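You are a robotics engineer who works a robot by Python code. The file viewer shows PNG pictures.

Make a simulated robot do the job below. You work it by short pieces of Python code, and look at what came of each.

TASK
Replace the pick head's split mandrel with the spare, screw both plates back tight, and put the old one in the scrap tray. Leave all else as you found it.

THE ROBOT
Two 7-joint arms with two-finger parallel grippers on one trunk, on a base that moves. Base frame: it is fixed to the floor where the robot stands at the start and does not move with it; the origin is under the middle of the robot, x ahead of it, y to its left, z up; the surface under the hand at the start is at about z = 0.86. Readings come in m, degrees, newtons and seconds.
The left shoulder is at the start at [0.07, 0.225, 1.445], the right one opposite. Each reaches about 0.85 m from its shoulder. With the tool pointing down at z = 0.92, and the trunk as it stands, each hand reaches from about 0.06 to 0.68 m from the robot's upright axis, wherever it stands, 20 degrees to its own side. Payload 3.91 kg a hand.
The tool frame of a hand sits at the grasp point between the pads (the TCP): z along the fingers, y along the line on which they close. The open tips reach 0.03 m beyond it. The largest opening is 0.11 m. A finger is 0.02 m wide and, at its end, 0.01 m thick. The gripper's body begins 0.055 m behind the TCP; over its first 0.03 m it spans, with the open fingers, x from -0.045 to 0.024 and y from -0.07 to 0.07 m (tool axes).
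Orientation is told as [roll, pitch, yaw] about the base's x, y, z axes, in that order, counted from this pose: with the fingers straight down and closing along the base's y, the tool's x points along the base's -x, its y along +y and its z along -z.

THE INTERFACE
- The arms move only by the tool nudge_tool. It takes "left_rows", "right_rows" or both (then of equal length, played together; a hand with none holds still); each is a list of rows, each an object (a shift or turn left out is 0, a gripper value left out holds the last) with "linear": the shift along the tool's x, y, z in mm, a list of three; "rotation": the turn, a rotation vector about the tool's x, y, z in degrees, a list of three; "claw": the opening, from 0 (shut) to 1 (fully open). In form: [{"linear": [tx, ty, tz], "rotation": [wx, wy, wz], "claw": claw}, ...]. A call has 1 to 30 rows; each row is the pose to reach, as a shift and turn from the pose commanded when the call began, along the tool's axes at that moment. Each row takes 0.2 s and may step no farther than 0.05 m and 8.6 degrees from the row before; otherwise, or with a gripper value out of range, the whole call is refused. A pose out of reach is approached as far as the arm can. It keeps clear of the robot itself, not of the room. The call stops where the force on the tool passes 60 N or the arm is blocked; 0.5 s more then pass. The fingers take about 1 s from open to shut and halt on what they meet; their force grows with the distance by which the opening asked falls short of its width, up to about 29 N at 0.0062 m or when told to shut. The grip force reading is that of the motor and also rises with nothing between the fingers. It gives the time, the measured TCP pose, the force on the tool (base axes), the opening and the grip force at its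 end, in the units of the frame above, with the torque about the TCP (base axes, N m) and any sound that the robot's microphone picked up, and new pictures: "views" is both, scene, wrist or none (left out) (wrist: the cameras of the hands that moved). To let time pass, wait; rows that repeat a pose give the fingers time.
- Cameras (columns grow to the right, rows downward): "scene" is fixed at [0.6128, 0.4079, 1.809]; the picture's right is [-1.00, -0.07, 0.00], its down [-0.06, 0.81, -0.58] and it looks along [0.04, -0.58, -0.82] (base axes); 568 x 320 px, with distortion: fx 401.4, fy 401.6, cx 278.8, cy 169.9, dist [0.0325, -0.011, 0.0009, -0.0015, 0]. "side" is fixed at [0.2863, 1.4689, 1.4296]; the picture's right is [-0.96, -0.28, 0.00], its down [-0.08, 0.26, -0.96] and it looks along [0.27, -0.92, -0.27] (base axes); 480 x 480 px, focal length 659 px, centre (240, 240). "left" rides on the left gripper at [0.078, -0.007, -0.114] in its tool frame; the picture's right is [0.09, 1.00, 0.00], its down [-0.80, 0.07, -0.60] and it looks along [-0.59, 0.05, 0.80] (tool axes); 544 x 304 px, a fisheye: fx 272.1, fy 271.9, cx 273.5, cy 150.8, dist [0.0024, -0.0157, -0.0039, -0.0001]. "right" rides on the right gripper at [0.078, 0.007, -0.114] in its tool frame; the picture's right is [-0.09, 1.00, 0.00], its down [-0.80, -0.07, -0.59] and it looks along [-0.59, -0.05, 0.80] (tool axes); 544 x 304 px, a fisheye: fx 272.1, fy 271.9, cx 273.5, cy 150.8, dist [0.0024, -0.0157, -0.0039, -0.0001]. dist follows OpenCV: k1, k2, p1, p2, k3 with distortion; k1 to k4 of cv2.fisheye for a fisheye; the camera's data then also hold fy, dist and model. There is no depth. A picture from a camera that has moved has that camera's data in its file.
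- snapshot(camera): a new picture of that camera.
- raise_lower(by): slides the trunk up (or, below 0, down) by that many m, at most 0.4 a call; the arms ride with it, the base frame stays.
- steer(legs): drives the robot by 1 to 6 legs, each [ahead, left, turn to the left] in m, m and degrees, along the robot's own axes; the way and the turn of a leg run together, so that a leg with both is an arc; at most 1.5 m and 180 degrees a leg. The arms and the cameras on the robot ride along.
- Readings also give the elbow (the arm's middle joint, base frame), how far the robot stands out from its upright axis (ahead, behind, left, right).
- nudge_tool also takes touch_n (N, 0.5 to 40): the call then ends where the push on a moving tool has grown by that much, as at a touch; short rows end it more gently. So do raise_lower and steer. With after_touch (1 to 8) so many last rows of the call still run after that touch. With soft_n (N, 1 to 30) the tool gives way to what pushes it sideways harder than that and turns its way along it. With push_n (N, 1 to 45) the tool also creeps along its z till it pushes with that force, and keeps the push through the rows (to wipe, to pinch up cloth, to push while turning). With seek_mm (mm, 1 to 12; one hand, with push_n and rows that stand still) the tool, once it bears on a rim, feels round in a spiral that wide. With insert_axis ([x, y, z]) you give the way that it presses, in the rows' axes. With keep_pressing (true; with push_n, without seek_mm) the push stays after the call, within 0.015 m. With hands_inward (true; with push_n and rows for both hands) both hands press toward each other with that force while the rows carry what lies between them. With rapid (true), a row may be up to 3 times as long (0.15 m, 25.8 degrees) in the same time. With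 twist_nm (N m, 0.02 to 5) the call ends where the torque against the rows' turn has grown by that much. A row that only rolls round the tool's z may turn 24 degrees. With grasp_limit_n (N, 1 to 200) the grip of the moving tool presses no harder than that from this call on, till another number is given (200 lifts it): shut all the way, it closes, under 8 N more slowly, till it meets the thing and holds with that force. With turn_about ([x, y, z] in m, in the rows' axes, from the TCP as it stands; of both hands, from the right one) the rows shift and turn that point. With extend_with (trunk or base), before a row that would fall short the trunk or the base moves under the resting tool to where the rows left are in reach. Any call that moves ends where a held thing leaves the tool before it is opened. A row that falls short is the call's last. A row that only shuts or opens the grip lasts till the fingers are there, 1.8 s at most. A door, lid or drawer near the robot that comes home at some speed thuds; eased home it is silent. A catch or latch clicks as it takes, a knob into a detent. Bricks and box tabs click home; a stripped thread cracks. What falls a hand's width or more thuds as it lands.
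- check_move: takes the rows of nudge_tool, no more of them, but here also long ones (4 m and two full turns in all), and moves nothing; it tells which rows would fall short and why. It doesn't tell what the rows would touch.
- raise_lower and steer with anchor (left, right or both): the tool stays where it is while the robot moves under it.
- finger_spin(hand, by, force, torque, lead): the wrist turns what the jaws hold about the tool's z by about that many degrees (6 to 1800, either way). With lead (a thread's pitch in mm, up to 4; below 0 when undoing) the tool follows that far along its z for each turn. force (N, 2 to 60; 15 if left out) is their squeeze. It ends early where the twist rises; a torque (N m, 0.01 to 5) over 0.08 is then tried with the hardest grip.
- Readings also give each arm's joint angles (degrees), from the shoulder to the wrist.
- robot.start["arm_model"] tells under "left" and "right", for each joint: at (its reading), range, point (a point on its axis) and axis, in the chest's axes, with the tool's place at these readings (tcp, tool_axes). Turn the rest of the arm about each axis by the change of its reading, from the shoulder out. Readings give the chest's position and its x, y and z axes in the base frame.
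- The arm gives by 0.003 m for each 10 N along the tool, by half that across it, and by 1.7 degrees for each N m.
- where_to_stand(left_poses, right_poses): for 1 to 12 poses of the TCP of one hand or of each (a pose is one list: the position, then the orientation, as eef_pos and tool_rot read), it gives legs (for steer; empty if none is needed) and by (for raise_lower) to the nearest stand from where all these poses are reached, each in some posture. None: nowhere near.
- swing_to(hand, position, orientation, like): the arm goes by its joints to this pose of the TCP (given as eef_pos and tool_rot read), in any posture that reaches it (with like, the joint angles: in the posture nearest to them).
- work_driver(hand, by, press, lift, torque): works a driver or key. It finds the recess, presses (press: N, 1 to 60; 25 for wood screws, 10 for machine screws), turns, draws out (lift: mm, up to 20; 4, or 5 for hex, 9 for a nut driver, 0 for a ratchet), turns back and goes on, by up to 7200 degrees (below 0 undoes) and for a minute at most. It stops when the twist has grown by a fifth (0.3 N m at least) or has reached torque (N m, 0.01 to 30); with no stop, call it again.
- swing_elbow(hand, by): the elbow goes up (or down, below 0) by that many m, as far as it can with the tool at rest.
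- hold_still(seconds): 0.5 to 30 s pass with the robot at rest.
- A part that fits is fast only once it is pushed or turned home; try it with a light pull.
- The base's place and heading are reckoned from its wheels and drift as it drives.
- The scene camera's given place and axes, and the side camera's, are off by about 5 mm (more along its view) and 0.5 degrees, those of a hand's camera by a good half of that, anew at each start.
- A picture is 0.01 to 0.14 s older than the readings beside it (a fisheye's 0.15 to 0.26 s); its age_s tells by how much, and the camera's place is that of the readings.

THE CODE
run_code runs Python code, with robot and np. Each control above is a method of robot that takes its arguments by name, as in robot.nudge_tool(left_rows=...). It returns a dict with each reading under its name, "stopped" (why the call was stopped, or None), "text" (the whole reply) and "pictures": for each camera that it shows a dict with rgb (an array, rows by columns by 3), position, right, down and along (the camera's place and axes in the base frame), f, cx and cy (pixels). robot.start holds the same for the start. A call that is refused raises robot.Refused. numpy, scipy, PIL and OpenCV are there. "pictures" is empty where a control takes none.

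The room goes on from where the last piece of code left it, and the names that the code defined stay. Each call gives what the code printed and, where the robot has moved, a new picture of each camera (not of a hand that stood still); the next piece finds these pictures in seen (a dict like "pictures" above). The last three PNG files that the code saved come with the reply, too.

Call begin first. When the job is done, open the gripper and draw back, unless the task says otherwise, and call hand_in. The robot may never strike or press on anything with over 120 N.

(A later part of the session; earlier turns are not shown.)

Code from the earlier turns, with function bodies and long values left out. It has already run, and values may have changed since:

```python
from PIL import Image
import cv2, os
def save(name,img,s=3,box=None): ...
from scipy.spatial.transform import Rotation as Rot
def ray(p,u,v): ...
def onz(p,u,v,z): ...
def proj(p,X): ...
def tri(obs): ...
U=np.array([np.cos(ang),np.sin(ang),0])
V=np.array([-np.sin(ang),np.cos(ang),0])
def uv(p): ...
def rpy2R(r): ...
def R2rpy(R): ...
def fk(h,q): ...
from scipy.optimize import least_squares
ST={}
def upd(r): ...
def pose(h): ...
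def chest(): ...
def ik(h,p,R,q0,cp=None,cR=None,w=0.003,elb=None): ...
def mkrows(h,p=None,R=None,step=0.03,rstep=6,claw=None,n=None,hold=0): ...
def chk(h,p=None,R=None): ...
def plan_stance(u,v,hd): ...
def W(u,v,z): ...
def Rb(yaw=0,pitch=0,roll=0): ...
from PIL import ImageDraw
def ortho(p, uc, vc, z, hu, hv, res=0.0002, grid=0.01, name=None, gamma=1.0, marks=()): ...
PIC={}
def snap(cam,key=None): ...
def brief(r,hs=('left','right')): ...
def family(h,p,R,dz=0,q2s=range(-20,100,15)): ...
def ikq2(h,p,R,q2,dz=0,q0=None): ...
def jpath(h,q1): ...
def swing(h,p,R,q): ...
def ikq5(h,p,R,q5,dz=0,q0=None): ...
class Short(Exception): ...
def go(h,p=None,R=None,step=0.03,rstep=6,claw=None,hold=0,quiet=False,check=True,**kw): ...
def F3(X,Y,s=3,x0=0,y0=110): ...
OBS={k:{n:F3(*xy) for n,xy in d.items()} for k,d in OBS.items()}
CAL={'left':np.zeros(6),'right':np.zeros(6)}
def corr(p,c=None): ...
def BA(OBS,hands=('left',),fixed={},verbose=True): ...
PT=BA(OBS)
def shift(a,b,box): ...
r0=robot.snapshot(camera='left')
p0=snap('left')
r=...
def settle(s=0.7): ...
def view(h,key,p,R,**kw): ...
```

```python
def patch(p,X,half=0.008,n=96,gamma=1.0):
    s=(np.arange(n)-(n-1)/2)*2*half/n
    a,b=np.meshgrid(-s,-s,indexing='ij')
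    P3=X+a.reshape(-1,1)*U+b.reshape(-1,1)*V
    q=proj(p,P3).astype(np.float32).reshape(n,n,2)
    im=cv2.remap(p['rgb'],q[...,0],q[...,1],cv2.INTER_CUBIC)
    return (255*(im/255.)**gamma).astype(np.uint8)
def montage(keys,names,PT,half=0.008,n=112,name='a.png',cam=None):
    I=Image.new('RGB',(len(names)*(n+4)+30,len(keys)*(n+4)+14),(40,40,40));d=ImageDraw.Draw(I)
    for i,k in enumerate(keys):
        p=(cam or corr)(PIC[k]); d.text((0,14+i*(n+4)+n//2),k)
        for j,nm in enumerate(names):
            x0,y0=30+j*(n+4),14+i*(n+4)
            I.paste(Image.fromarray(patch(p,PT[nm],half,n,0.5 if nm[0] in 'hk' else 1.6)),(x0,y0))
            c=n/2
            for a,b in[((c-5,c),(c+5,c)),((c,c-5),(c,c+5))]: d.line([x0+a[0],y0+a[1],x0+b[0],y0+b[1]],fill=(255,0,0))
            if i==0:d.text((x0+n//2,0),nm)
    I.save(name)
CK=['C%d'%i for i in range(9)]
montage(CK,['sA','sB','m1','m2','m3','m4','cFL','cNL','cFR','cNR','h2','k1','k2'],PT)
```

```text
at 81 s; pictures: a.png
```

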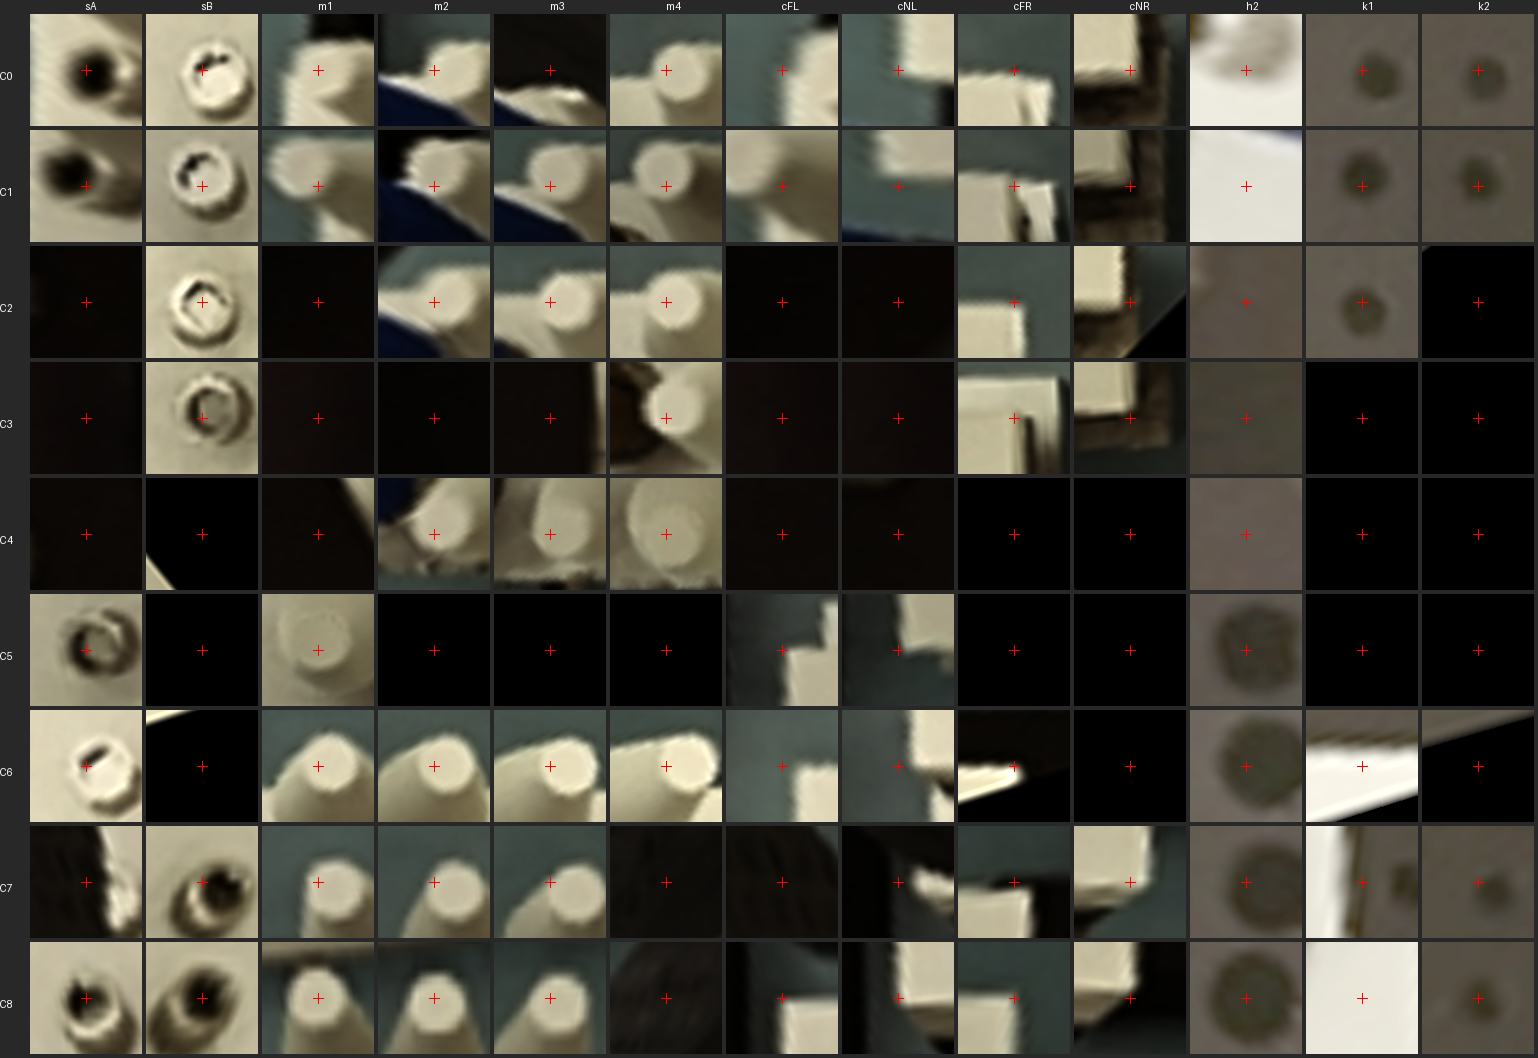

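```python
def picks2obs(picks,keys,names,PT,half=0.008,n=112):
    O={}
    for k,d in picks.items():
        i=keys.index(k);p=corr(PIC[k]);O[k]={}
        for nm,(X,Y) in d.items():
            j=names.index(nm);cx,cy=30+j*(n+4)+n/2,14+i*(n+4)+n/2
            P3=PT[nm]-(Y-cy)*2*half/n*U-(X-cx)*2*half/n*V
            O[k][nm]=tuple(proj(p,P3)[0])
    return O
NM=['sA','sB','m1','m2','m3','m4','cFL','cNL','cFR','cNR','h2','k1','k2']
pk={'C0':dict(sB=(214,74),m2=(451,68),m4=(678,71),cNL=(904,75),cNR=(1137,75),k1=(1378,76),k2=(1484,78),sA=(90,74)),
'C1':dict(sB=(203,178),m2=(440,170),m3=(558,172),m4=(663,168),cNL=(883,176),cNR=(1124,175),cFR=(1008,175),k1=(1364,176),k2=(1479,180),sA=(68,174)),
'C2':dict(sB=(203,304),m2=(451,297),m3=(572,301),m4=(673,299),cFR=(1021,305),cNR=(1122,305),k1=(1363,311)),
'C3':dict(sB=(211,411),m4=(675,405),cFR=(1024,412),cNR=(1132,411)),
'C4':dict(m2=(441,521),m3=(562,528),m4=(674,530)),
'C5':dict(sA=(97,645),m1=(322,638),cFL=(788,648),cNL=(906,650),h2=(1258,648)),
'C6':dict(sA=(101,770),m1=(330,763),m2=(447,764),m3=(568,766),m4=(688,762),cFL=(797,765),cNL=(913,767),h2=(1263,762)),
'C7':dict(sB=(221,890),m1=(336,889),m2=(454,890),m3=(577,894),cFR=(1029,890),cNR=(1148,885),h2=(1269,888),k2=(1493,892)),
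'C8':dict(sA=(85,1000),sB=(203,997),m1=(318,996),m2=(436,1002),m3=(560,1003),cFL=(783,998),cNL=(900,1001),cFR=(1014,995),cNR=(1135,990),h2=(1252,996),k2=(1484,1001))}
OC=picks2obs(pk,CK,NM,PT)
print('given poses');_=BA(OC,verbose=False)
MOUNT={}
def getmount(keys):
    t=np.mean([PIC[k]['R'].T@(PIC[k]['position']-PIC[k]['tcp']) for k in keys],0)
    A=np.mean([PIC[k]['R'].T@np.array([PIC[k]['right'],PIC[k]['down'],PIC[k]['along']]).T for k in keys],0)
    a,_,b=np.linalg.svd(A);return t,a@b
MOUNT['left']=getmount([k for k in PIC if PIC[k].get('hand')=='left']);print(MOUNT)
MIX=0.0
def corr(p,c=None):
    if 'hand' not in p: return p
    if c is None: c=CAL[p['hand']]
    t,A=MOUNT[p['hand']]; q=dict(p)
    A2=np.array([p['right'],p['down'],p['along']]).T
    R=p['R']@A*(1-MIX)+A2*MIX; a,_,b=np.linalg.svd(R);R=a@b@A.T
    pos=(p['tcp']+p['R']@t)*(1-MIX)+p['position']*MIX
    q['position']=pos+R@c[:3]
    q['right'],q['down'],q['along']=(R@Rot.from_rotvec(c[3:]).as_matrix()@A).T
    return q
for MIX in [0.5,0.25,0.0]:
    print('MIX',MIX);PT2=BA(OC,verbose=(MIX==0))
```

```text
given poses
left mm [ 0.0008 -0.647   1.1274] deg [-0.1311 -0.7618 -0.0737]
rms 0.7974683958592444
cFL [646.8023 -15.9572 958.7432]
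cFR [ 650.8218 -265.2809  958.2745]
cNL [611.0404 -16.669  958.0511]
cNR [ 615.6284 -265.9915  956.9306]
h2 [647.7366  58.7256 881.7212]
k1 [ 694.6357 -327.0428  863.2591]
k2 [ 690.1435 -361.5482  876.2664]
m1 [ 630.3236  -80.2487 1002.8149]
m2 [ 629.9332 -120.7975 1004.304 ]
m3 [ 630.7629 -161.1411 1004.1478]
m4 [ 632.1749 -201.3266 1003.2806]
sA [629.1431 -33.1134 964.2017]
sB [ 633.0124 -248.5075  963.3245]
{'left': (array([ 0.078 , -0.0061, -0.1136]), array([[ 0.0874, -0.8015, -0.5915],
       [ 0.9962,  0.0701,  0.0523],
       [-0.0005, -0.5938,  0.8046]]))}
MIX 0.5
left mm [-1.0098 -0.4788 -2.6364] deg [-0.0001 -0.5511 -0.0348]
rms 0.5562502801100003
cFL [647.1397 -15.6349 960.9686]
cFR [ 651.19   -265.866   961.2827]
cNL [611.1905 -16.3672 960.4925]
cNR [ 615.6379 -266.1201  960.1366]
h2 [648.2312  59.598  883.244 ]
k1 [ 694.6501 -327.8761  866.9839]
k2 [ 690.4952 -362.3831  878.652 ]
m1 [ 630.5274  -80.054  1005.6913]
m2 [ 630.1698 -120.8426 1007.3572]
m3 [ 631.0832 -161.3684 1007.1178]
m4 [ 632.2177 -201.505  1006.7089]
sA [629.327  -32.8527 966.7265]
sB [ 633.1192 -248.6242  966.5217]
MIX 0.25
left mm [-1.3897 -0.486  -4.3508] deg [ 0.0403 -0.4932 -0.0218]
rms 0.5342842024221676
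cFL [647.2961 -15.4987 962.176 ]
cFR [ 651.4037 -266.051   962.6996]
cNL [611.2748 -16.2208 961.7487]
cNR [ 615.6432 -266.1393  961.7055]
h2 [648.3973  59.8772 884.335 ]
k1 [ 694.8976 -328.1893  868.4069]
k2 [ 690.8603 -362.8436  879.6499]
m1 [ 630.6777  -79.9411 1007.1808]
m2 [ 630.2603 -120.8221 1008.8872]
m3 [ 631.2325 -161.4232 1008.5555]
m4 [ 632.2938 -201.6371 1008.3249]
sA [629.4348 -32.6905 968.0086]
sB [ 633.2133 -248.7168  968.1192]
MIX 0.0
left mm [-1.7534 -0.5146 -6.0123] deg [ 0.0736 -0.4376 -0.0067]
rms 0.593786426119961
C0 {'sB': [-1.2, 0.2], 'm2': [-0.6, -0.1], 'm4': [-1.7, 0.5], 'cNL': [-0.4, 0.1], 'cNR': [-1.0, 0.7], 'k1': [-0.7, 0.4], 'k2': [-1.6, 0.2], 'sA': [-0.7, 0.1]}
C1 {'sB': [0.9, 0.4], 'm2': [0.8, 0.1], 'm3': [0.3, -0.3], 'm4': [0.5, -0.3], 'cNL': [0.2, 0.1], 'cNR': [1.3, 0.1], 'cFR': [-0.3, -0.1], 'k1': [0.2, -0.4], 'k2': [0.6, -0.2], 'sA': [-0.1, -0.0]}
C2 {'sB': [0.5, -0.3], 'm2': [1.4, 0.1], 'm3': [1.3, 0.3], 'm4': [0.6, -0.2], 'cFR': [1.0, 0.6], 'cNR': [-0.2, -0.3], 'k1': [0.2, 0.1]}
C3 {'sB': [-0.3, -0.1], 'm4': [0.4, 0.0], 'cFR': [-0.7, 0.0], 'cNR': [0.0, 0.1]}
C4 {'m2': [-0.3, -0.5], 'm3': [-0.6, -1.0], 'm4': [-0.2, -0.2]}
C5 {'sA': [0.7, 0.6], 'm1': [0.2, -0.3], 'cFL': [0.2, -0.2], 'cNL': [0.3, -0.0], 'h2': [0.2, -0.9]}
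C6 {'sA': [0.2, 1.1], 'm1': [0.3, 1.1], 'm2': [0.0, 0.4], 'm3': [-0.2, 0.2], 'm4': [-0.1, 0.5], 'cFL': [0.5, 0.6], 'cNL': [0.4, 0.6], 'h2': [-0.0, 0.4]}
C7 {'sB': [0.5, -0.6], 'm1': [0.8, -0.0], 'm2': [0.4, -0.6], 'm3': [0.3, -0.4], 'cFR': [-0.1, -0.4], 'cNR': [0.6, -0.8], 'h2': [0.9, -0.0], 'k2': [0.1, -0.4]}
C8 {'sA': [-1.0, -0.2], 'sB': [-1.0, 0.0], 'm1': [-1.3, -0.2], 'm2': [-1.9, 0.2], 'm3': [-1.6, 0.1], 'cFL': [-0.4, -0.0], 'cNL': [-0.6, -0.2], 'cFR': [-1.1, 0.0], 'cNR': [-0.5, -0.1], 'h2': [-0.1, -0.0], 'k2': [0.1, 0.2]}
cFL [647.4598 -15.3576 963.3549]
cFR [ 651.5701 -266.1789  964.0117]
cNL [611.3717 -16.0656 962.9874]
cNR [ 615.6813 -266.2266  963.1942]
h2 [648.563   60.1431 885.459 ]
k1 [ 695.0245 -328.5324  870.0733]
k2 [ 691.2614 -363.3734  880.4885]
m1 [ 630.8618  -79.8095 1008.6651]
m2 [ 630.3259 -120.7754 1010.3662]
m3 [ 631.3477 -161.4466 1009.9524]
m4 [ 632.3667 -201.7464 1009.8807]
sA [629.5594 -32.504  969.2581]
sB [ 633.3438 -248.8262  969.6107]
at 81 s; pictures: none, as the robot has not moved
```

```python
MIX=0.4; PT.update(BA(OC,verbose=False))
r=go('right',W(0.33,-0.30,1.00),Rb(0,-10))
def claw(h,w,n=3,**kw):
    r=upd(robot.nudge_tool(**{h+'_rows':[{'claw':float(np.clip(w/0.11,0,1))}]*n},**kw)); return r
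r=go('left',W(0.50,-0.12,1.03),Rb(10,0))
FP={}
for w in [0.11,0.07,0.03,0.012,0.0]:
    claw('left',w);r=settle();FP[w]=(r['left_grip_width'],snap('left'));print(r['left_grip_width'],r['left_gripper_force'])
I=np.vstack([FP[w][1]['rgb'][::-1,::-1][125:235,150:390] for w in [0.11,0.07,0.03]])
save('a.png',(255*(I/255.)**0.6).astype(np.uint8),5)
I=np.vstack([FP[w][1]['rgb'][::-1,::-1][125:235,200:340] for w in [0.012,0.0]])
save('b.png',(255*(I/255.)**0.6).astype(np.uint8),7)
```

```text
left mm [-1.1665 -0.4761 -3.3332] deg [ 0.0178 -0.5261 -0.0294]
rms 0.53752150065121
cFL [647.2032 -15.5799 961.449 ]
cFR [ 651.2785 -265.9519  961.8608]
cNL [611.2236 -16.3089 960.9937]
cNR [ 615.64   -266.127   960.7719]
h2 [648.3028  59.7177 883.6603]
k1 [ 694.7554 -328.0095  867.5317]
k2 [ 690.6302 -362.5612  879.0735]
m1 [ 630.583   -80.0119 1006.2822]
m2 [ 630.2098 -120.8387 1007.9715]
m3 [ 631.1452 -161.3954 1007.6958]
m4 [ 632.2461 -201.5578 1007.3635]
sA [629.3687 -32.791  967.2403]
sB [ 633.1516 -248.6538  967.1672]
t=82.1 stopped=None
 right uv [ 0.3308 -0.3     1.0023] rotb [  0.  -10.2   0.2] F [0.9 0.2 0.6] T [-0.01 -0.01  0.02] w 0.1101 gf 0.1 q [-38.4, 12.9, -6.3, 131.9, -48.4, -78.3, 33.1] elb [-0.041 -0.26   1.202]
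t=83.4 stopped=None
 left uv [ 0.5017 -0.1226  1.0322] rotb [0.2 0.1 9.9] F [-0.5  0.1  0.5] T [ 0.03  0.   -0.02] w 0.1100 gf 0.1 q [-9.9, 17.6, -39.1, 122.3, 27.8, -105.2, 53.6] elb [0.361 0.198 1.16 ]
0.11 0.1
0.0703 0.0
0.0301 0.0
0.0118 0.0
0.0 22.8
at 93 s; pictures: scene, right, left, side, a.png, b.png
```

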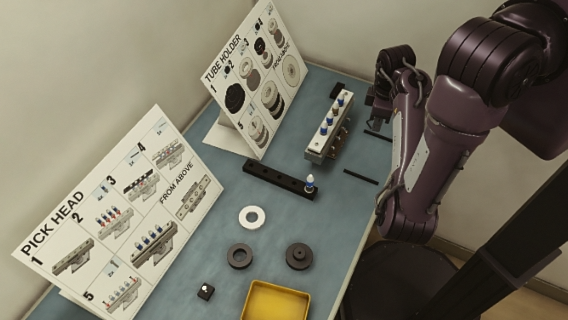

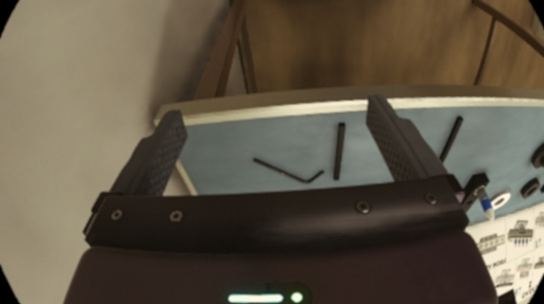

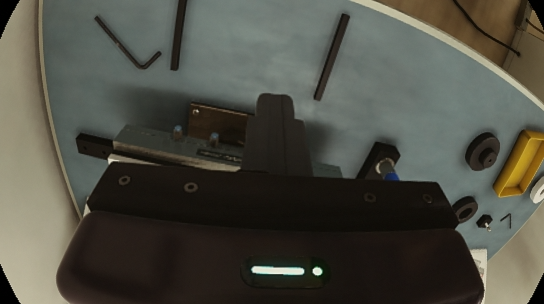

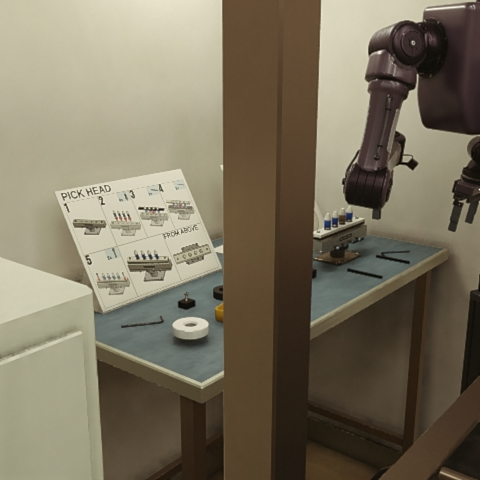

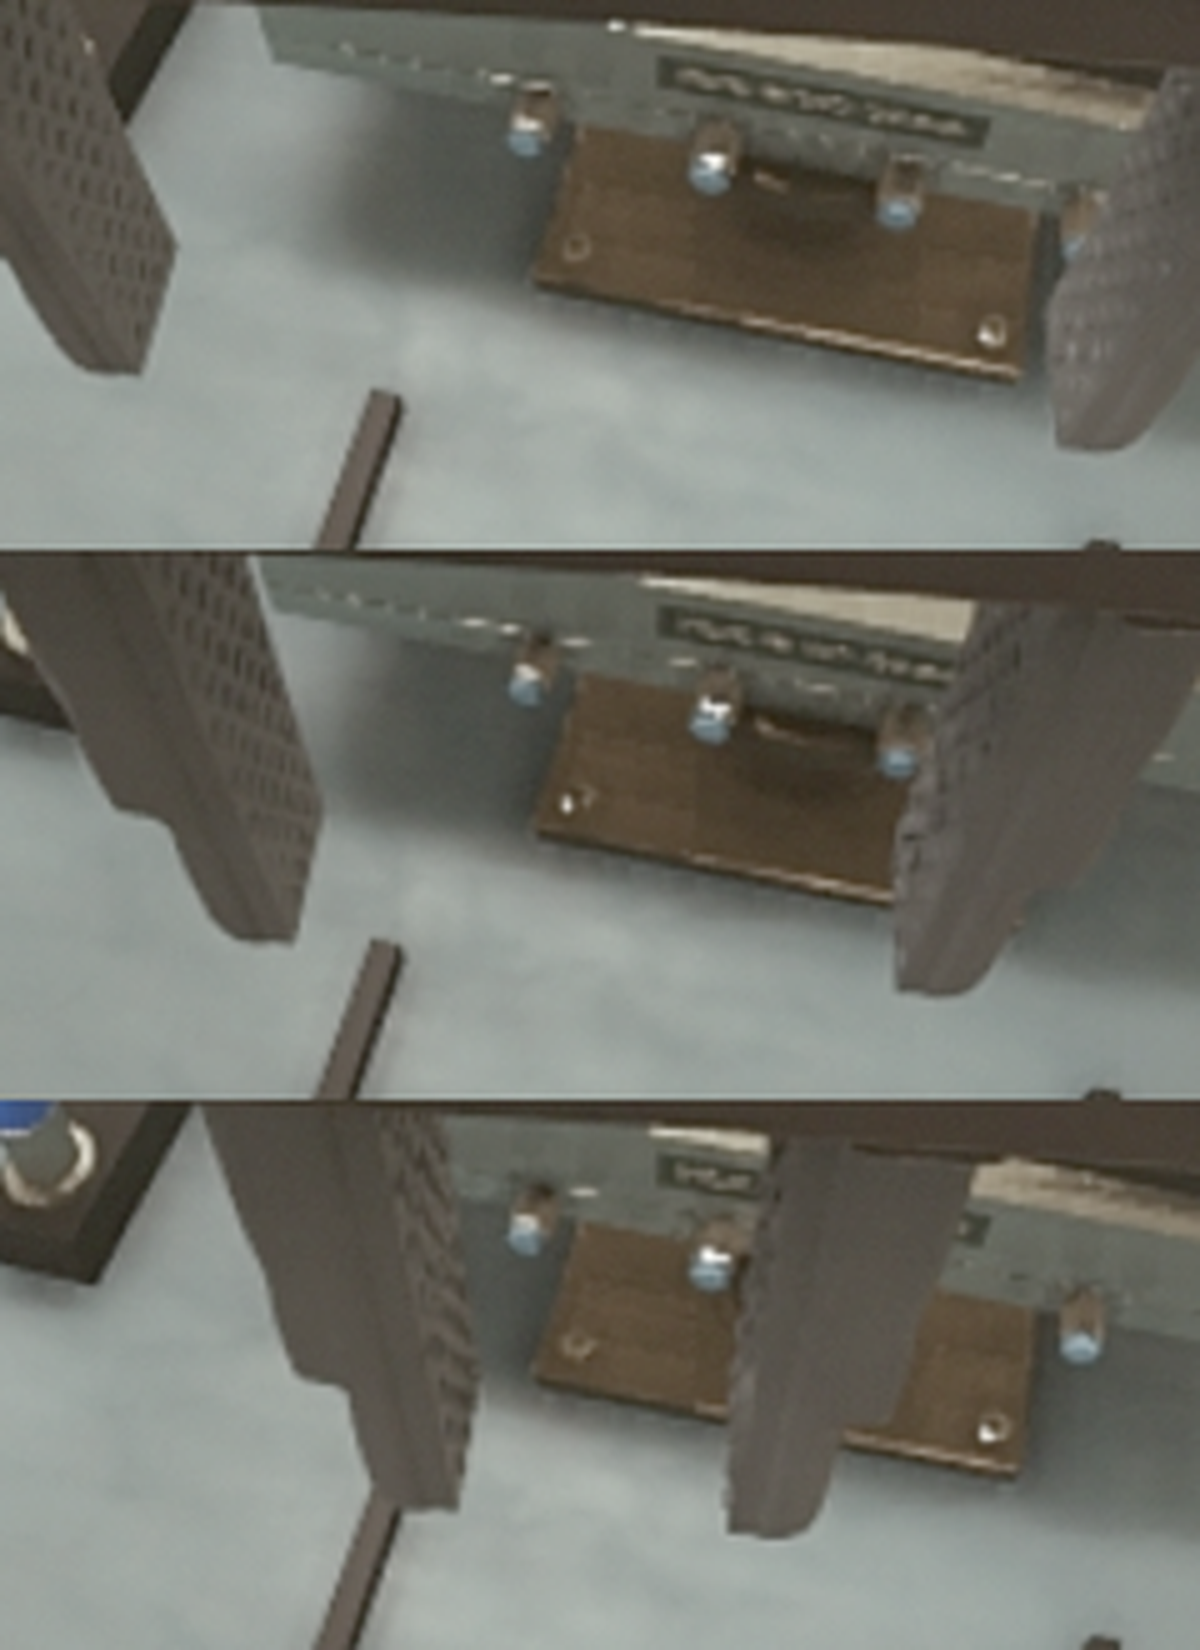

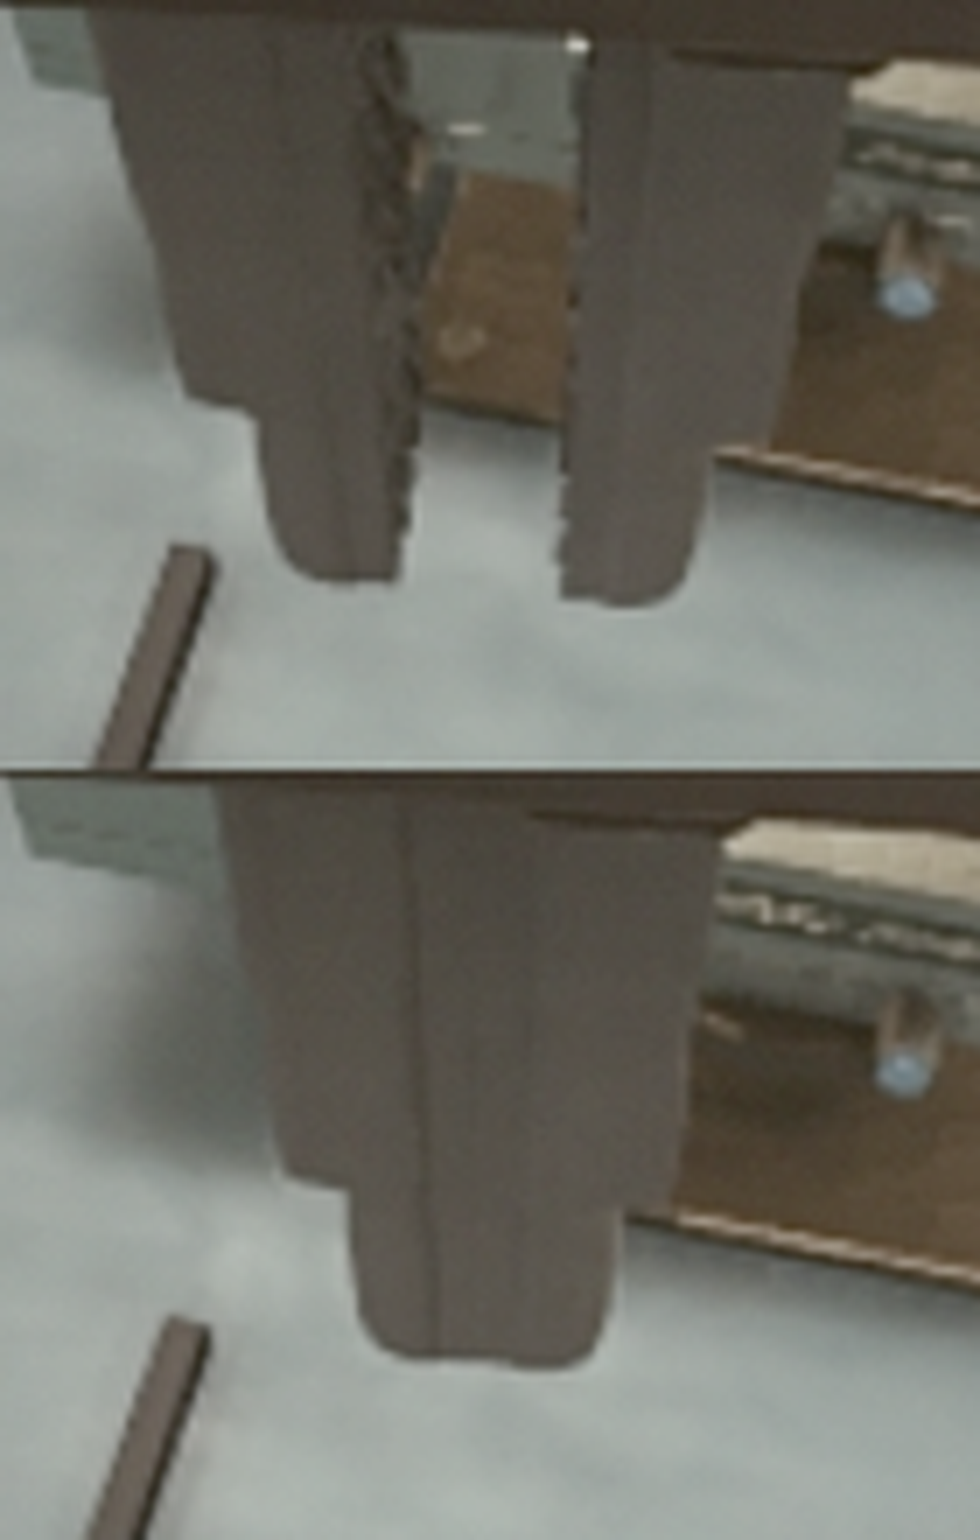

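```python
def camtool(h,c=None):
    p=dict(PIC['C0']); t,A=MOUNT[h]
    if c is None:c=CAL[h]
    p['position']=t+c[:3]; p['right'],p['down'],p['along']=(Rot.from_rotvec(c[3:]).as_matrix()@A).T
    p.pop('hand'); return p
FO=[(0.055,1,(139,374)),(0.055,-1,(177,244)),(-0.055,1,(1058,445)),(0.03515,1,(294,393)),(0.03515,-1,(324,265)),(-0.03515,1,(898,440)),(0.01505,1,(457,409)),(0.01505,-1,(479,285)),(-0.01505,1,(729,430))]
FO=[(y,s,F3(*xy,5,150,125)) for y,s,xy in FO]
ct=camtool('left')
for y,s,px in FO:
    d=ray(ct,*px); o=ct['position']; print(y,s,(o+d*(0.03-o[2])/d[2])*1000)
def fres(c,hw,zt,gap):
    ct=camtool('left',c)
    return np.concatenate([proj(ct,np.array([s*hw,y+np.sign(y)*gap,zt]))[0]-px for y,s,px in FO])
s=least_squares(lambda x:fres(np.r_[x[:3],CAL['left'][3:]],x[3],0.03,x[4]),np.r_[CAL['left'][:3],0.01,0]);print(s.x*1000,s.fun)
```

```text
0.055 1 [ 8.4936 57.1609 30.    ]
0.055 -1 [-10.9949  57.0993  30.    ]
-0.055 1 [  8.1751 -56.3956  30.    ]
0.03515 1 [ 8.5604 36.6648 30.    ]
0.03515 -1 [-9.9232 36.5166 30.    ]
-0.03515 1 [  8.3795 -36.2823  30.    ]
0.01505 1 [ 8.4637 16.479  30.    ]
0.01505 -1 [-8.9679 16.1688 30.    ]
-0.01505 1 [  8.3515 -15.9464  30.    ]
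[-1.5981 -0.6024 -1.0581  9.0353  0.8044] [-0.3925  0.0745  0.1382 -1.3571 -0.1112 -0.3485  0.0876  0.2371  0.3443  0.0634 -0.0102 -0.0432 -0.2497  0.0613  0.0505  1.3458  0.1294 -0.0772]
at 93 s; pictures: none, as the robot has not moved
```

```python
CAL['left'][:3]=[-0.0013,-0.00055,-0.0015]
def retri(OBS):
    out={}
    for n in sorted({n for d in OBS.values() for n in d}):
        out[n]=tri([(corr(PIC[k]),*d[n]) for k,d in OBS.items() if n in d])[0]; print(n,uv(out[n])*1000)
    return out
PT.update(retri(OC))
claw('left',0.06)
p=view('left','K0',W(0.50,-0.20,1.0),Rb(20,0))
p=view('left','K1',W(0.52,-0.28,0.97),Rb(45,0))
ortho(corr(PIC['K0']),0.50,-0.20,0.862,0.10,0.17,name='a.png')
ortho(corr(p),0.52,-0.29,0.862,0.07,0.08,res=0.00012,name='b.png')
```

```text
cFL [647.1994 -15.938  960.3598]
cFR [ 651.568  -265.7936  959.9676]
cNL [611.3734 -16.4665 959.3347]
cNR [ 615.6493 -266.0971  959.371 ]
h2 [648.2185  59.1249 882.8578]
k1 [ 694.8882 -327.9794  865.9141]
k2 [ 690.5867 -362.2944  877.7802]
m1 [ 630.5883  -80.0341 1004.8792]
m2 [ 630.4253 -120.7096 1006.1158]
m3 [ 631.3343 -161.2898 1005.9724]
m4 [ 632.3315 -201.5051 1005.5803]
sA [629.3949 -32.8    965.6868]
sB [ 633.2928 -248.6446  965.6123]
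t=95.3 stopped=None
 left uv [ 0.4988 -0.2046  0.999 ] rotb [ 0.   0.  20.1] F [0.8 0.2 0.4] T [ 0.01  0.   -0.03] w 0.0602 gf 0.0 q [0.2, 7.9, -46.5, 105.6, 29.7, -101.3, 66.4] elb [0.377 0.128 1.147]
t=97.4 stopped=None
 left uv [ 0.5224 -0.2787  0.9685] rotb [ 0.1  0.1 45.2] F [-0.6 -0.3  0.4] T [-0.04 -0.02  0.01] w 0.0602 gf 0.0 q [9.0, -5.2, -45.5, 83.8, 37.8, -94.7, 82.0] elb [0.386 0.047 1.153]
at 98 s; pictures: scene, left, side, a.png, b.png
```

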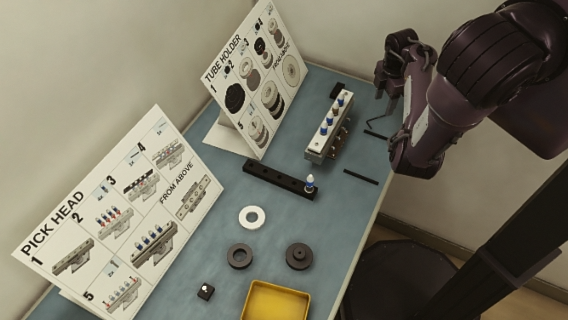

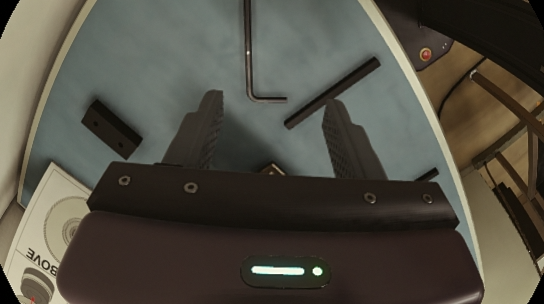

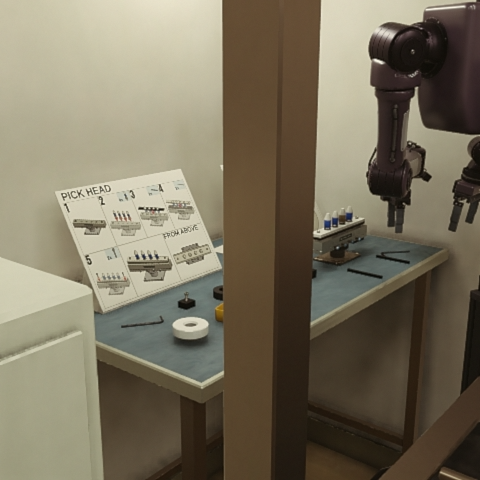

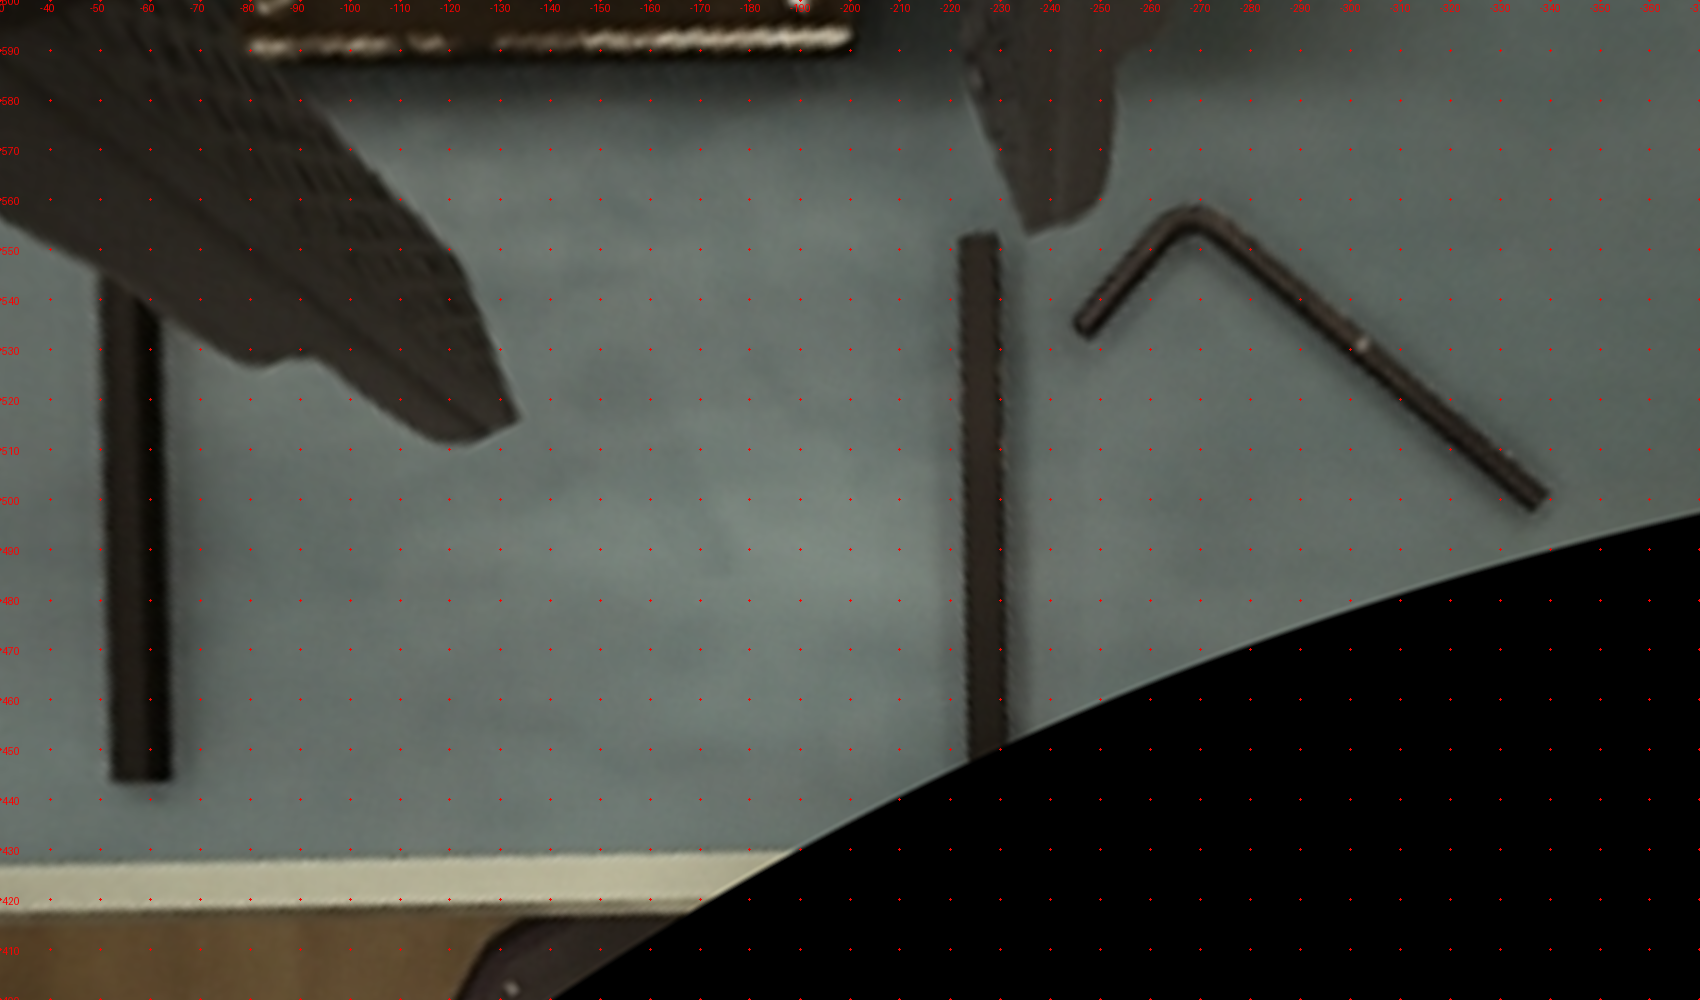

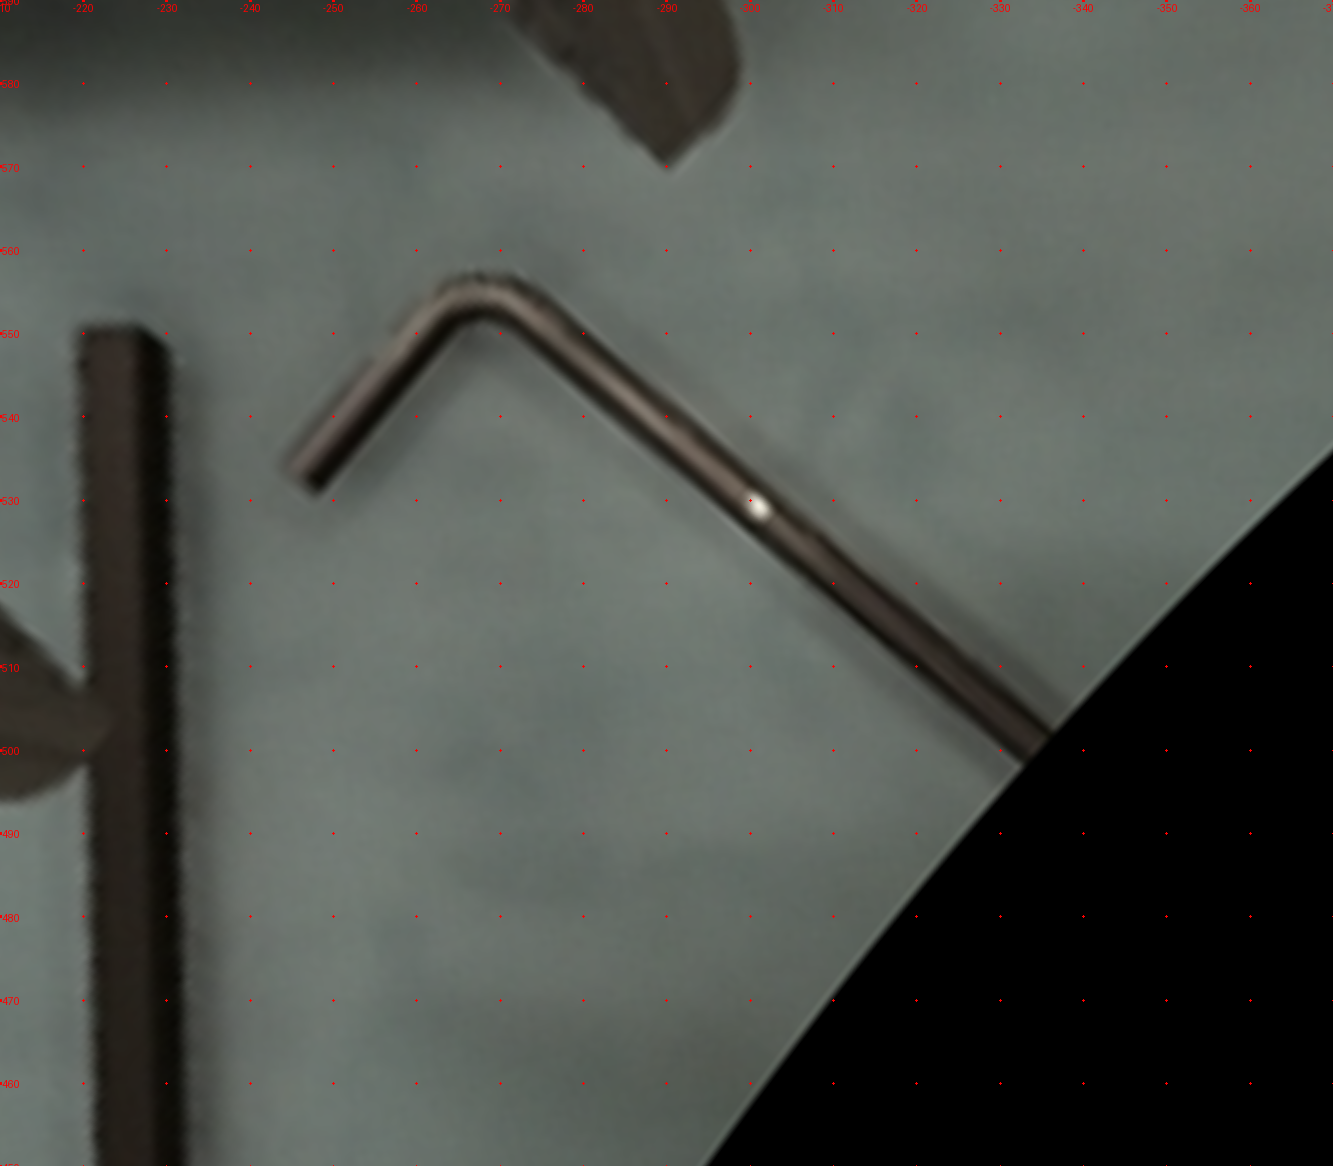

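```python
KD=W(np.cos(np.radians(49.6)),np.sin(np.radians(49.6)),0); KT=W(0.4990,-0.3368,0.8622)
claw('left',0.03)
G=KT+0.020*KD
p=view('left','K2',G+[0,0,0.05],Rb(49.6,0))
def toolortho(p,z,x0,x1,y0,y1,res=0.0001,name=None,gamma=0.7,grid=0.005,axis='z'):
    # plane at tool z; up = -x, left = +y
    ct=camtool(p['hand'])
    xs=np.arange(x0,x1,res); ys=np.arange(y1,y0,-res); xx,yy=np.meshgrid(xs,ys,indexing='ij')
    q=proj(ct,np.stack([xx.ravel(),yy.ravel(),np.full(xx.size,z)],1)).astype(np.float32).reshape(len(xs),len(ys),2)
    im=cv2.remap(p['rgb'],q[...,0],q[...,1],cv2.INTER_CUBIC); im=(255*(im/255.)**gamma).astype(np.uint8)
    I=Image.fromarray(im);d=ImageDraw.Draw(I)
    for a in np.arange(np.ceil(x0/grid),np.floor(x1/grid)+1)*grid:
        Y=(a-x0)/res; d.text((2,Y-5),'%d'%round(a*1000),fill=(255,0,0))
        for b in np.arange(np.ceil(y0/grid),np.floor(y1/grid)+1)*grid:
            X=(y1-b)/res; r_=2 if abs(a)<1e-6 or abs(b)<1e-6 else 1; d.ellipse([X-r_,Y-r_,X+r_,Y+r_],fill=(255,0,0))
    for b in np.arange(np.ceil(y0/grid),np.floor(y1/grid)+1)*grid: d.text(((y1-b)/res-8,2),'%d'%round(b*1000),fill=(255,0,0))
    if name:I.save(name)
    return I
zt=p['tcp'][2]-0.8622;print(zt)
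toolortho(p,zt,-0.07,0.04,-0.03,0.04,name='a.png')
```

```text
Traceback (most recent call last):
  File "code32", line 5, in <module>
    p=view('left','K2',G+[0,0,0.05],Rb(49.6,0))
  File "code26", line 4, in view
    r=go(h,p,R,**kw); settle()
  File "code22", line 6, in go
    if 'every row is in reach' not in t: raise Short(t)
                                         ^^^^^^^^^^^^^^
Short: left hand would fall short: row 3 (row 3: the arm would meet the robot's body; short by 0.025 m and 2.0 degrees; another posture of the arm reaches the last pose; with extend_with the robot looks for a place from which the rows are in reach)
at 99 s; pictures: scene, left, side
```

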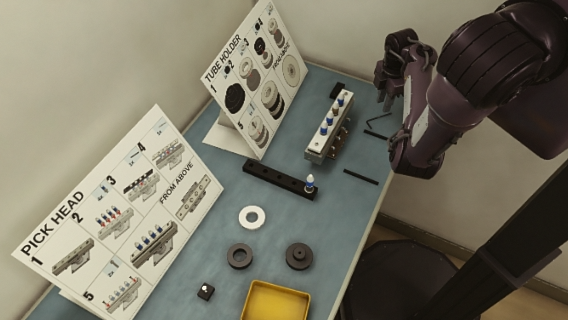

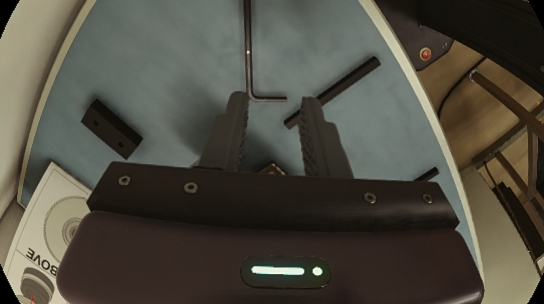

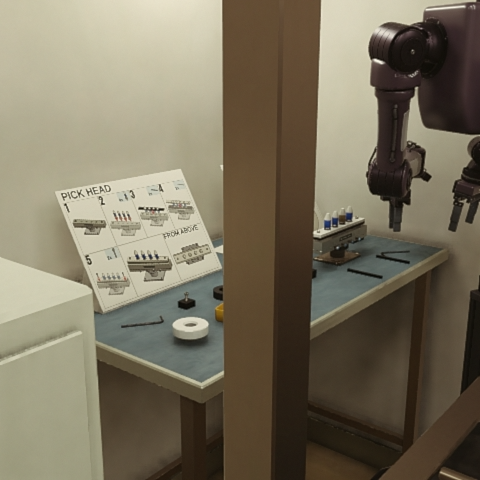

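```python
for dz in [0,-0.08,-0.15]:
    for q5 in [38,55]:
        q,e,el=ikq5('left',G+[0,0,0.028],Rb(49.6,0),q5,dz,ST['left_joint angles']);print('key',dz,np.round(q),round(e,4),np.round(el,3))
        q,e,el=ikq5('left',W(0.69,-0.362,0.91),Rb(0,0),q5,dz,ST['left_joint angles']);print('holder',dz,np.round(q),round(e,4),np.round(el,3))
```

```text
key 0 [ 12. -20. -36.  56.  38. -75.  81.] 0.0 [ 0.36  -0.024  1.177]
holder 0 [ 36. -23. -11.  34.  38. -69.  15.] 0.4664 [ 0.451 -0.08   1.236]
key 0 [ 10. -23. -35.  58.  55. -73.  64.] 0.1895 [ 0.347 -0.03   1.18 ]
holder 0 [ 32. -23. -16.  44.  55. -74.   1.] 0.7817 [ 0.434 -0.072  1.222]
key -0.08 [ 14. -13. -46.  73.  38. -92.  88.] 0.0 [0.386 0.003 1.087]
holder -0.08 [ 41. -23. -17.  37.  38. -80.  19.] 0.1417 [ 0.463 -0.088  1.171]
key -0.08 [ 15. -15. -48.  69.  55. -92.  73.] 0.0 [ 0.385 -0.013  1.093]
holder -0.08 [ 38. -23. -20.  43.  55. -83.   4.] 0.3728 [ 0.453 -0.084  1.161]
key -0.15 [  19.   -9.  -51.   83.   38. -105.   93.] 0.0 [0.417 0.007 1.021]
holder -0.15 [ 44. -21. -23.  44.  38. -92.  22.] 0.0 [ 0.476 -0.088  1.108]
key -0.15 [  23.   -9.  -56.   80.   55. -107.   80.] 0.0 [ 0.431 -0.001  1.028]
holder -0.15 [ 45. -23. -23.  42.  55. -91.   6.] 0.094 [ 0.473 -0.096  1.115]
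at 99 s; pictures: none, as the robot has not moved
```

```python
def ikh(h,p,R,q5,hd,dz=0,q0=None,base=None):
    x,y,h0=ST['robot x, y, heading']; c=np.array([x,y,0]); Rz=Rot.from_euler('z',h0-(hd-23.3),degrees=True).as_matrix()
    b=c if base is None else base
    return ikq5(h,c+Rz@(p-b),Rz@R,q5,dz,q0)
print(uv(np.array([*ST['robot x, y, heading'][:2],0])))
for hd in [-39,-45]:
  for dz in [-0.05]:
    for nm,p,R in [('key',G+[0,0,0.028],Rb(49.6)),('k2',W(0.69,-0.362,0.91),Rb(0)),('sA',W(0.63,-0.033,1.04),Rb(0)),('sB',W(0.633,-0.249,1.04),Rb(0)),('plate',W(0.63,-0.14,1.06),Rb(-90)),('rest',W(0.48,-0.14,0.895),Rb(-90)),('spare',W(0.60,0.06,0.95),Rb(0)),('tray',W(0.55,0.33,0.93),Rb(0))]:
        q,e,el=ikh('left',p,R,15,hd,dz);print(hd,dz,nm,np.round(q),round(e,3))
for hd in [-5,-15,-29]:
    for nm,p,R in [('sA',W(0.63,-0.033,1.05),Rb(90)),('sB',W(0.633,-0.249,1.05),Rb(90))]:
        q,e,el=ikh('right',p,R,10,hd,0);print('R',hd,nm,np.round(q),round(e,3))
```

```text
[ 0.1855 -0.0528  0.    ]
-39 -0.05 key [  7.  -5. -35.  81.  15. -90. 109.] 0.0
-39 -0.05 k2 [ 33. -11. -13.  48.  15. -83.  41.] 0.0
-39 -0.05 sA [ -16.    4.    8.  129.   15. -115.   19.] 0.0
-39 -0.05 sB [  13.    2.  -19.  102.   15. -114.   44.] 0.0
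-39 -0.05 plate [  -4.    7.   -9.  121.   15. -115.  -55.] 0.16
-39 -0.05 rest [-23.  13. -28. 114.  15. -88. -36.] 0.0
-39 -0.05 spare [-29. -12.  24. 126.  15. -95.  -3.] 0.0
-39 -0.05 tray [ -2. -15.  89. 111.  15. -97. -65.] 0.0
-45 -0.05 key [  4.  -2. -31.  86.  15. -90. 110.] 0.0
-45 -0.05 k2 [ 28.  -6. -10.  58.  15. -87.  41.] 0.0
-45 -0.05 sA [ -21.    0.   16.  133.   15. -114.   16.] 0.0
-45 -0.05 sB [   8.    5.  -13.  107.   15. -115.   44.] 0.0
-45 -0.05 plate [  -9.    7.   -1.  126.   15. -115.  -56.] 0.152
-45 -0.05 rest [-29.  12. -22. 117.  15. -86. -35.] 0.0
-45 -0.05 spare [-28. -19.  33. 128.  15. -94.  -8.] 0.0
-45 -0.05 tray [  0. -13.  99. 109.  15. -97. -69.] 0.0
R -5 sA [  16.  -10.  -39.   86.   10. -105.  -65.] 0.0
R -5 sB [   7.    1.  -13.  101.   10. -108.  -91.] 0.0
R -15 sA [  20.  -18.  -45.   76.   10. -102.  -67.] 0.0
R -15 sB [  14.   -3.  -23.   92.   10. -106.  -92.] 0.0
R -29 sA [ 19. -23. -55.  71.  10. -98. -70.] 0.291
R -29 sB [  22.  -12.  -33.   78.   10. -103.  -94.] 0.0
at 99 s; pictures: none, as the robot has not moved
```

```python
r=go('left',W(0.53,-0.23,0.99),Rb(55,0))
r=upd(robot.steer(legs=[[0,0,-10]])); brief(r); print(ST['robot x, y, heading'],uv(np.array([*ST['robot x, y, heading'][:2],0])))
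p=view('left','K2',G+[0,0,0.06],Rb(49.6,0))
def toolortho(p,z,x0,x1,y0,y1,res=0.0001,name=None,gamma=0.7,grid=0.005):
    # plane at tool z; up = -x, left = +y
    ct=camtool(p['hand'])
    xs=np.arange(x0,x1,res); ys=np.arange(y1,y0,-res); xx,yy=np.meshgrid(xs,ys,indexing='ij')
    q=proj(ct,np.stack([xx.ravel(),yy.ravel(),np.full(xx.size,z)],1)).astype(np.float32).reshape(len(xs),len(ys),2)
    im=cv2.remap(p['rgb'],q[...,0],q[...,1],cv2.INTER_CUBIC); im=(255*(im/255.)**gamma).astype(np.uint8)
    I=Image.fromarray(im);d=ImageDraw.Draw(I)
    for a in np.arange(np.ceil(x0/grid),np.floor(x1/grid)+1)*grid:
        Y=(a-x0)/res; d.text((2,Y-5),'%d'%round(a*1000),fill=(255,0,0))
        for b in np.arange(np.ceil(y0/grid),np.floor(y1/grid)+1)*grid:
            X=(y1-b)/res; r_=2 if abs(a)<1e-6 or abs(b)<1e-6 else 1; d.ellipse([X-r_,Y-r_,X+r_,Y+r_],fill=(255,0,0))
    for b in np.arange(np.ceil(y0/grid),np.floor(y1/grid)+1)*grid: d.text(((y1-b)/res-8,2),'%d'%round(b*1000),fill=(255,0,0))
    if name:I.save(name)
    return I
zt=p['tcp'][2]-0.8622;print(zt)
toolortho(p,zt,-0.07,0.04,-0.03,0.04,name='a.png')
```

```text
t=100.2 stopped=None
 left uv [ 0.5318 -0.23    0.9921] rotb [ 0.1  0.1 54.8] F [-0.3 -0.   0.7] T [ 0.03  0.03 -0.01] w 0.0304 gf 0.0 q [7.1, 3.1, -46.8, 95.4, 43.5, -100.7, 87.0] elb [0.395 0.087 1.148]
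t=101.5 stopped=None
 left uv [ 0.4947 -0.2884  0.9921] rotb [ 0.   0.  44.5] F [-0.8 -0.1 -0.2] T [-0.02  0.01  0.  ] w 0.0304 gf 0.1 q [7.2, 3.1, -46.8, 95.3, 43.4, -100.8, 87.0] elb [0.42  0.046 1.151]
 right uv [ 0.2862 -0.3234  1.0035] rotb [ -0.  -10.2  -9.9] F [-0.5 -0.3 -0.3] T [ 0.02 -0.01  0.01] w 0.1101 gf 0.2 q [-38.5, 12.7, -6.1, 132.1, -48.5, -78.3, 33.0] elb [-0.078 -0.218  1.204]
[0.1471, -0.123, -62.3] [ 0.1838 -0.0548  0.    ]
t=103.6 stopped=None
 left uv [ 0.5107 -0.3226  0.9223] rotb [ 0.   0.2 49.4] F [-0.4  0.2  0.4] T [ 0.01 -0.03  0.01] w 0.0304 gf 0.1 q [6.6, -7.6, -35.9, 77.2, 32.7, -86.0, 92.3] elb [0.385 0.009 1.155]
0.06020000000000003
at 104 s; pictures: scene, right, left, side, a.png
```

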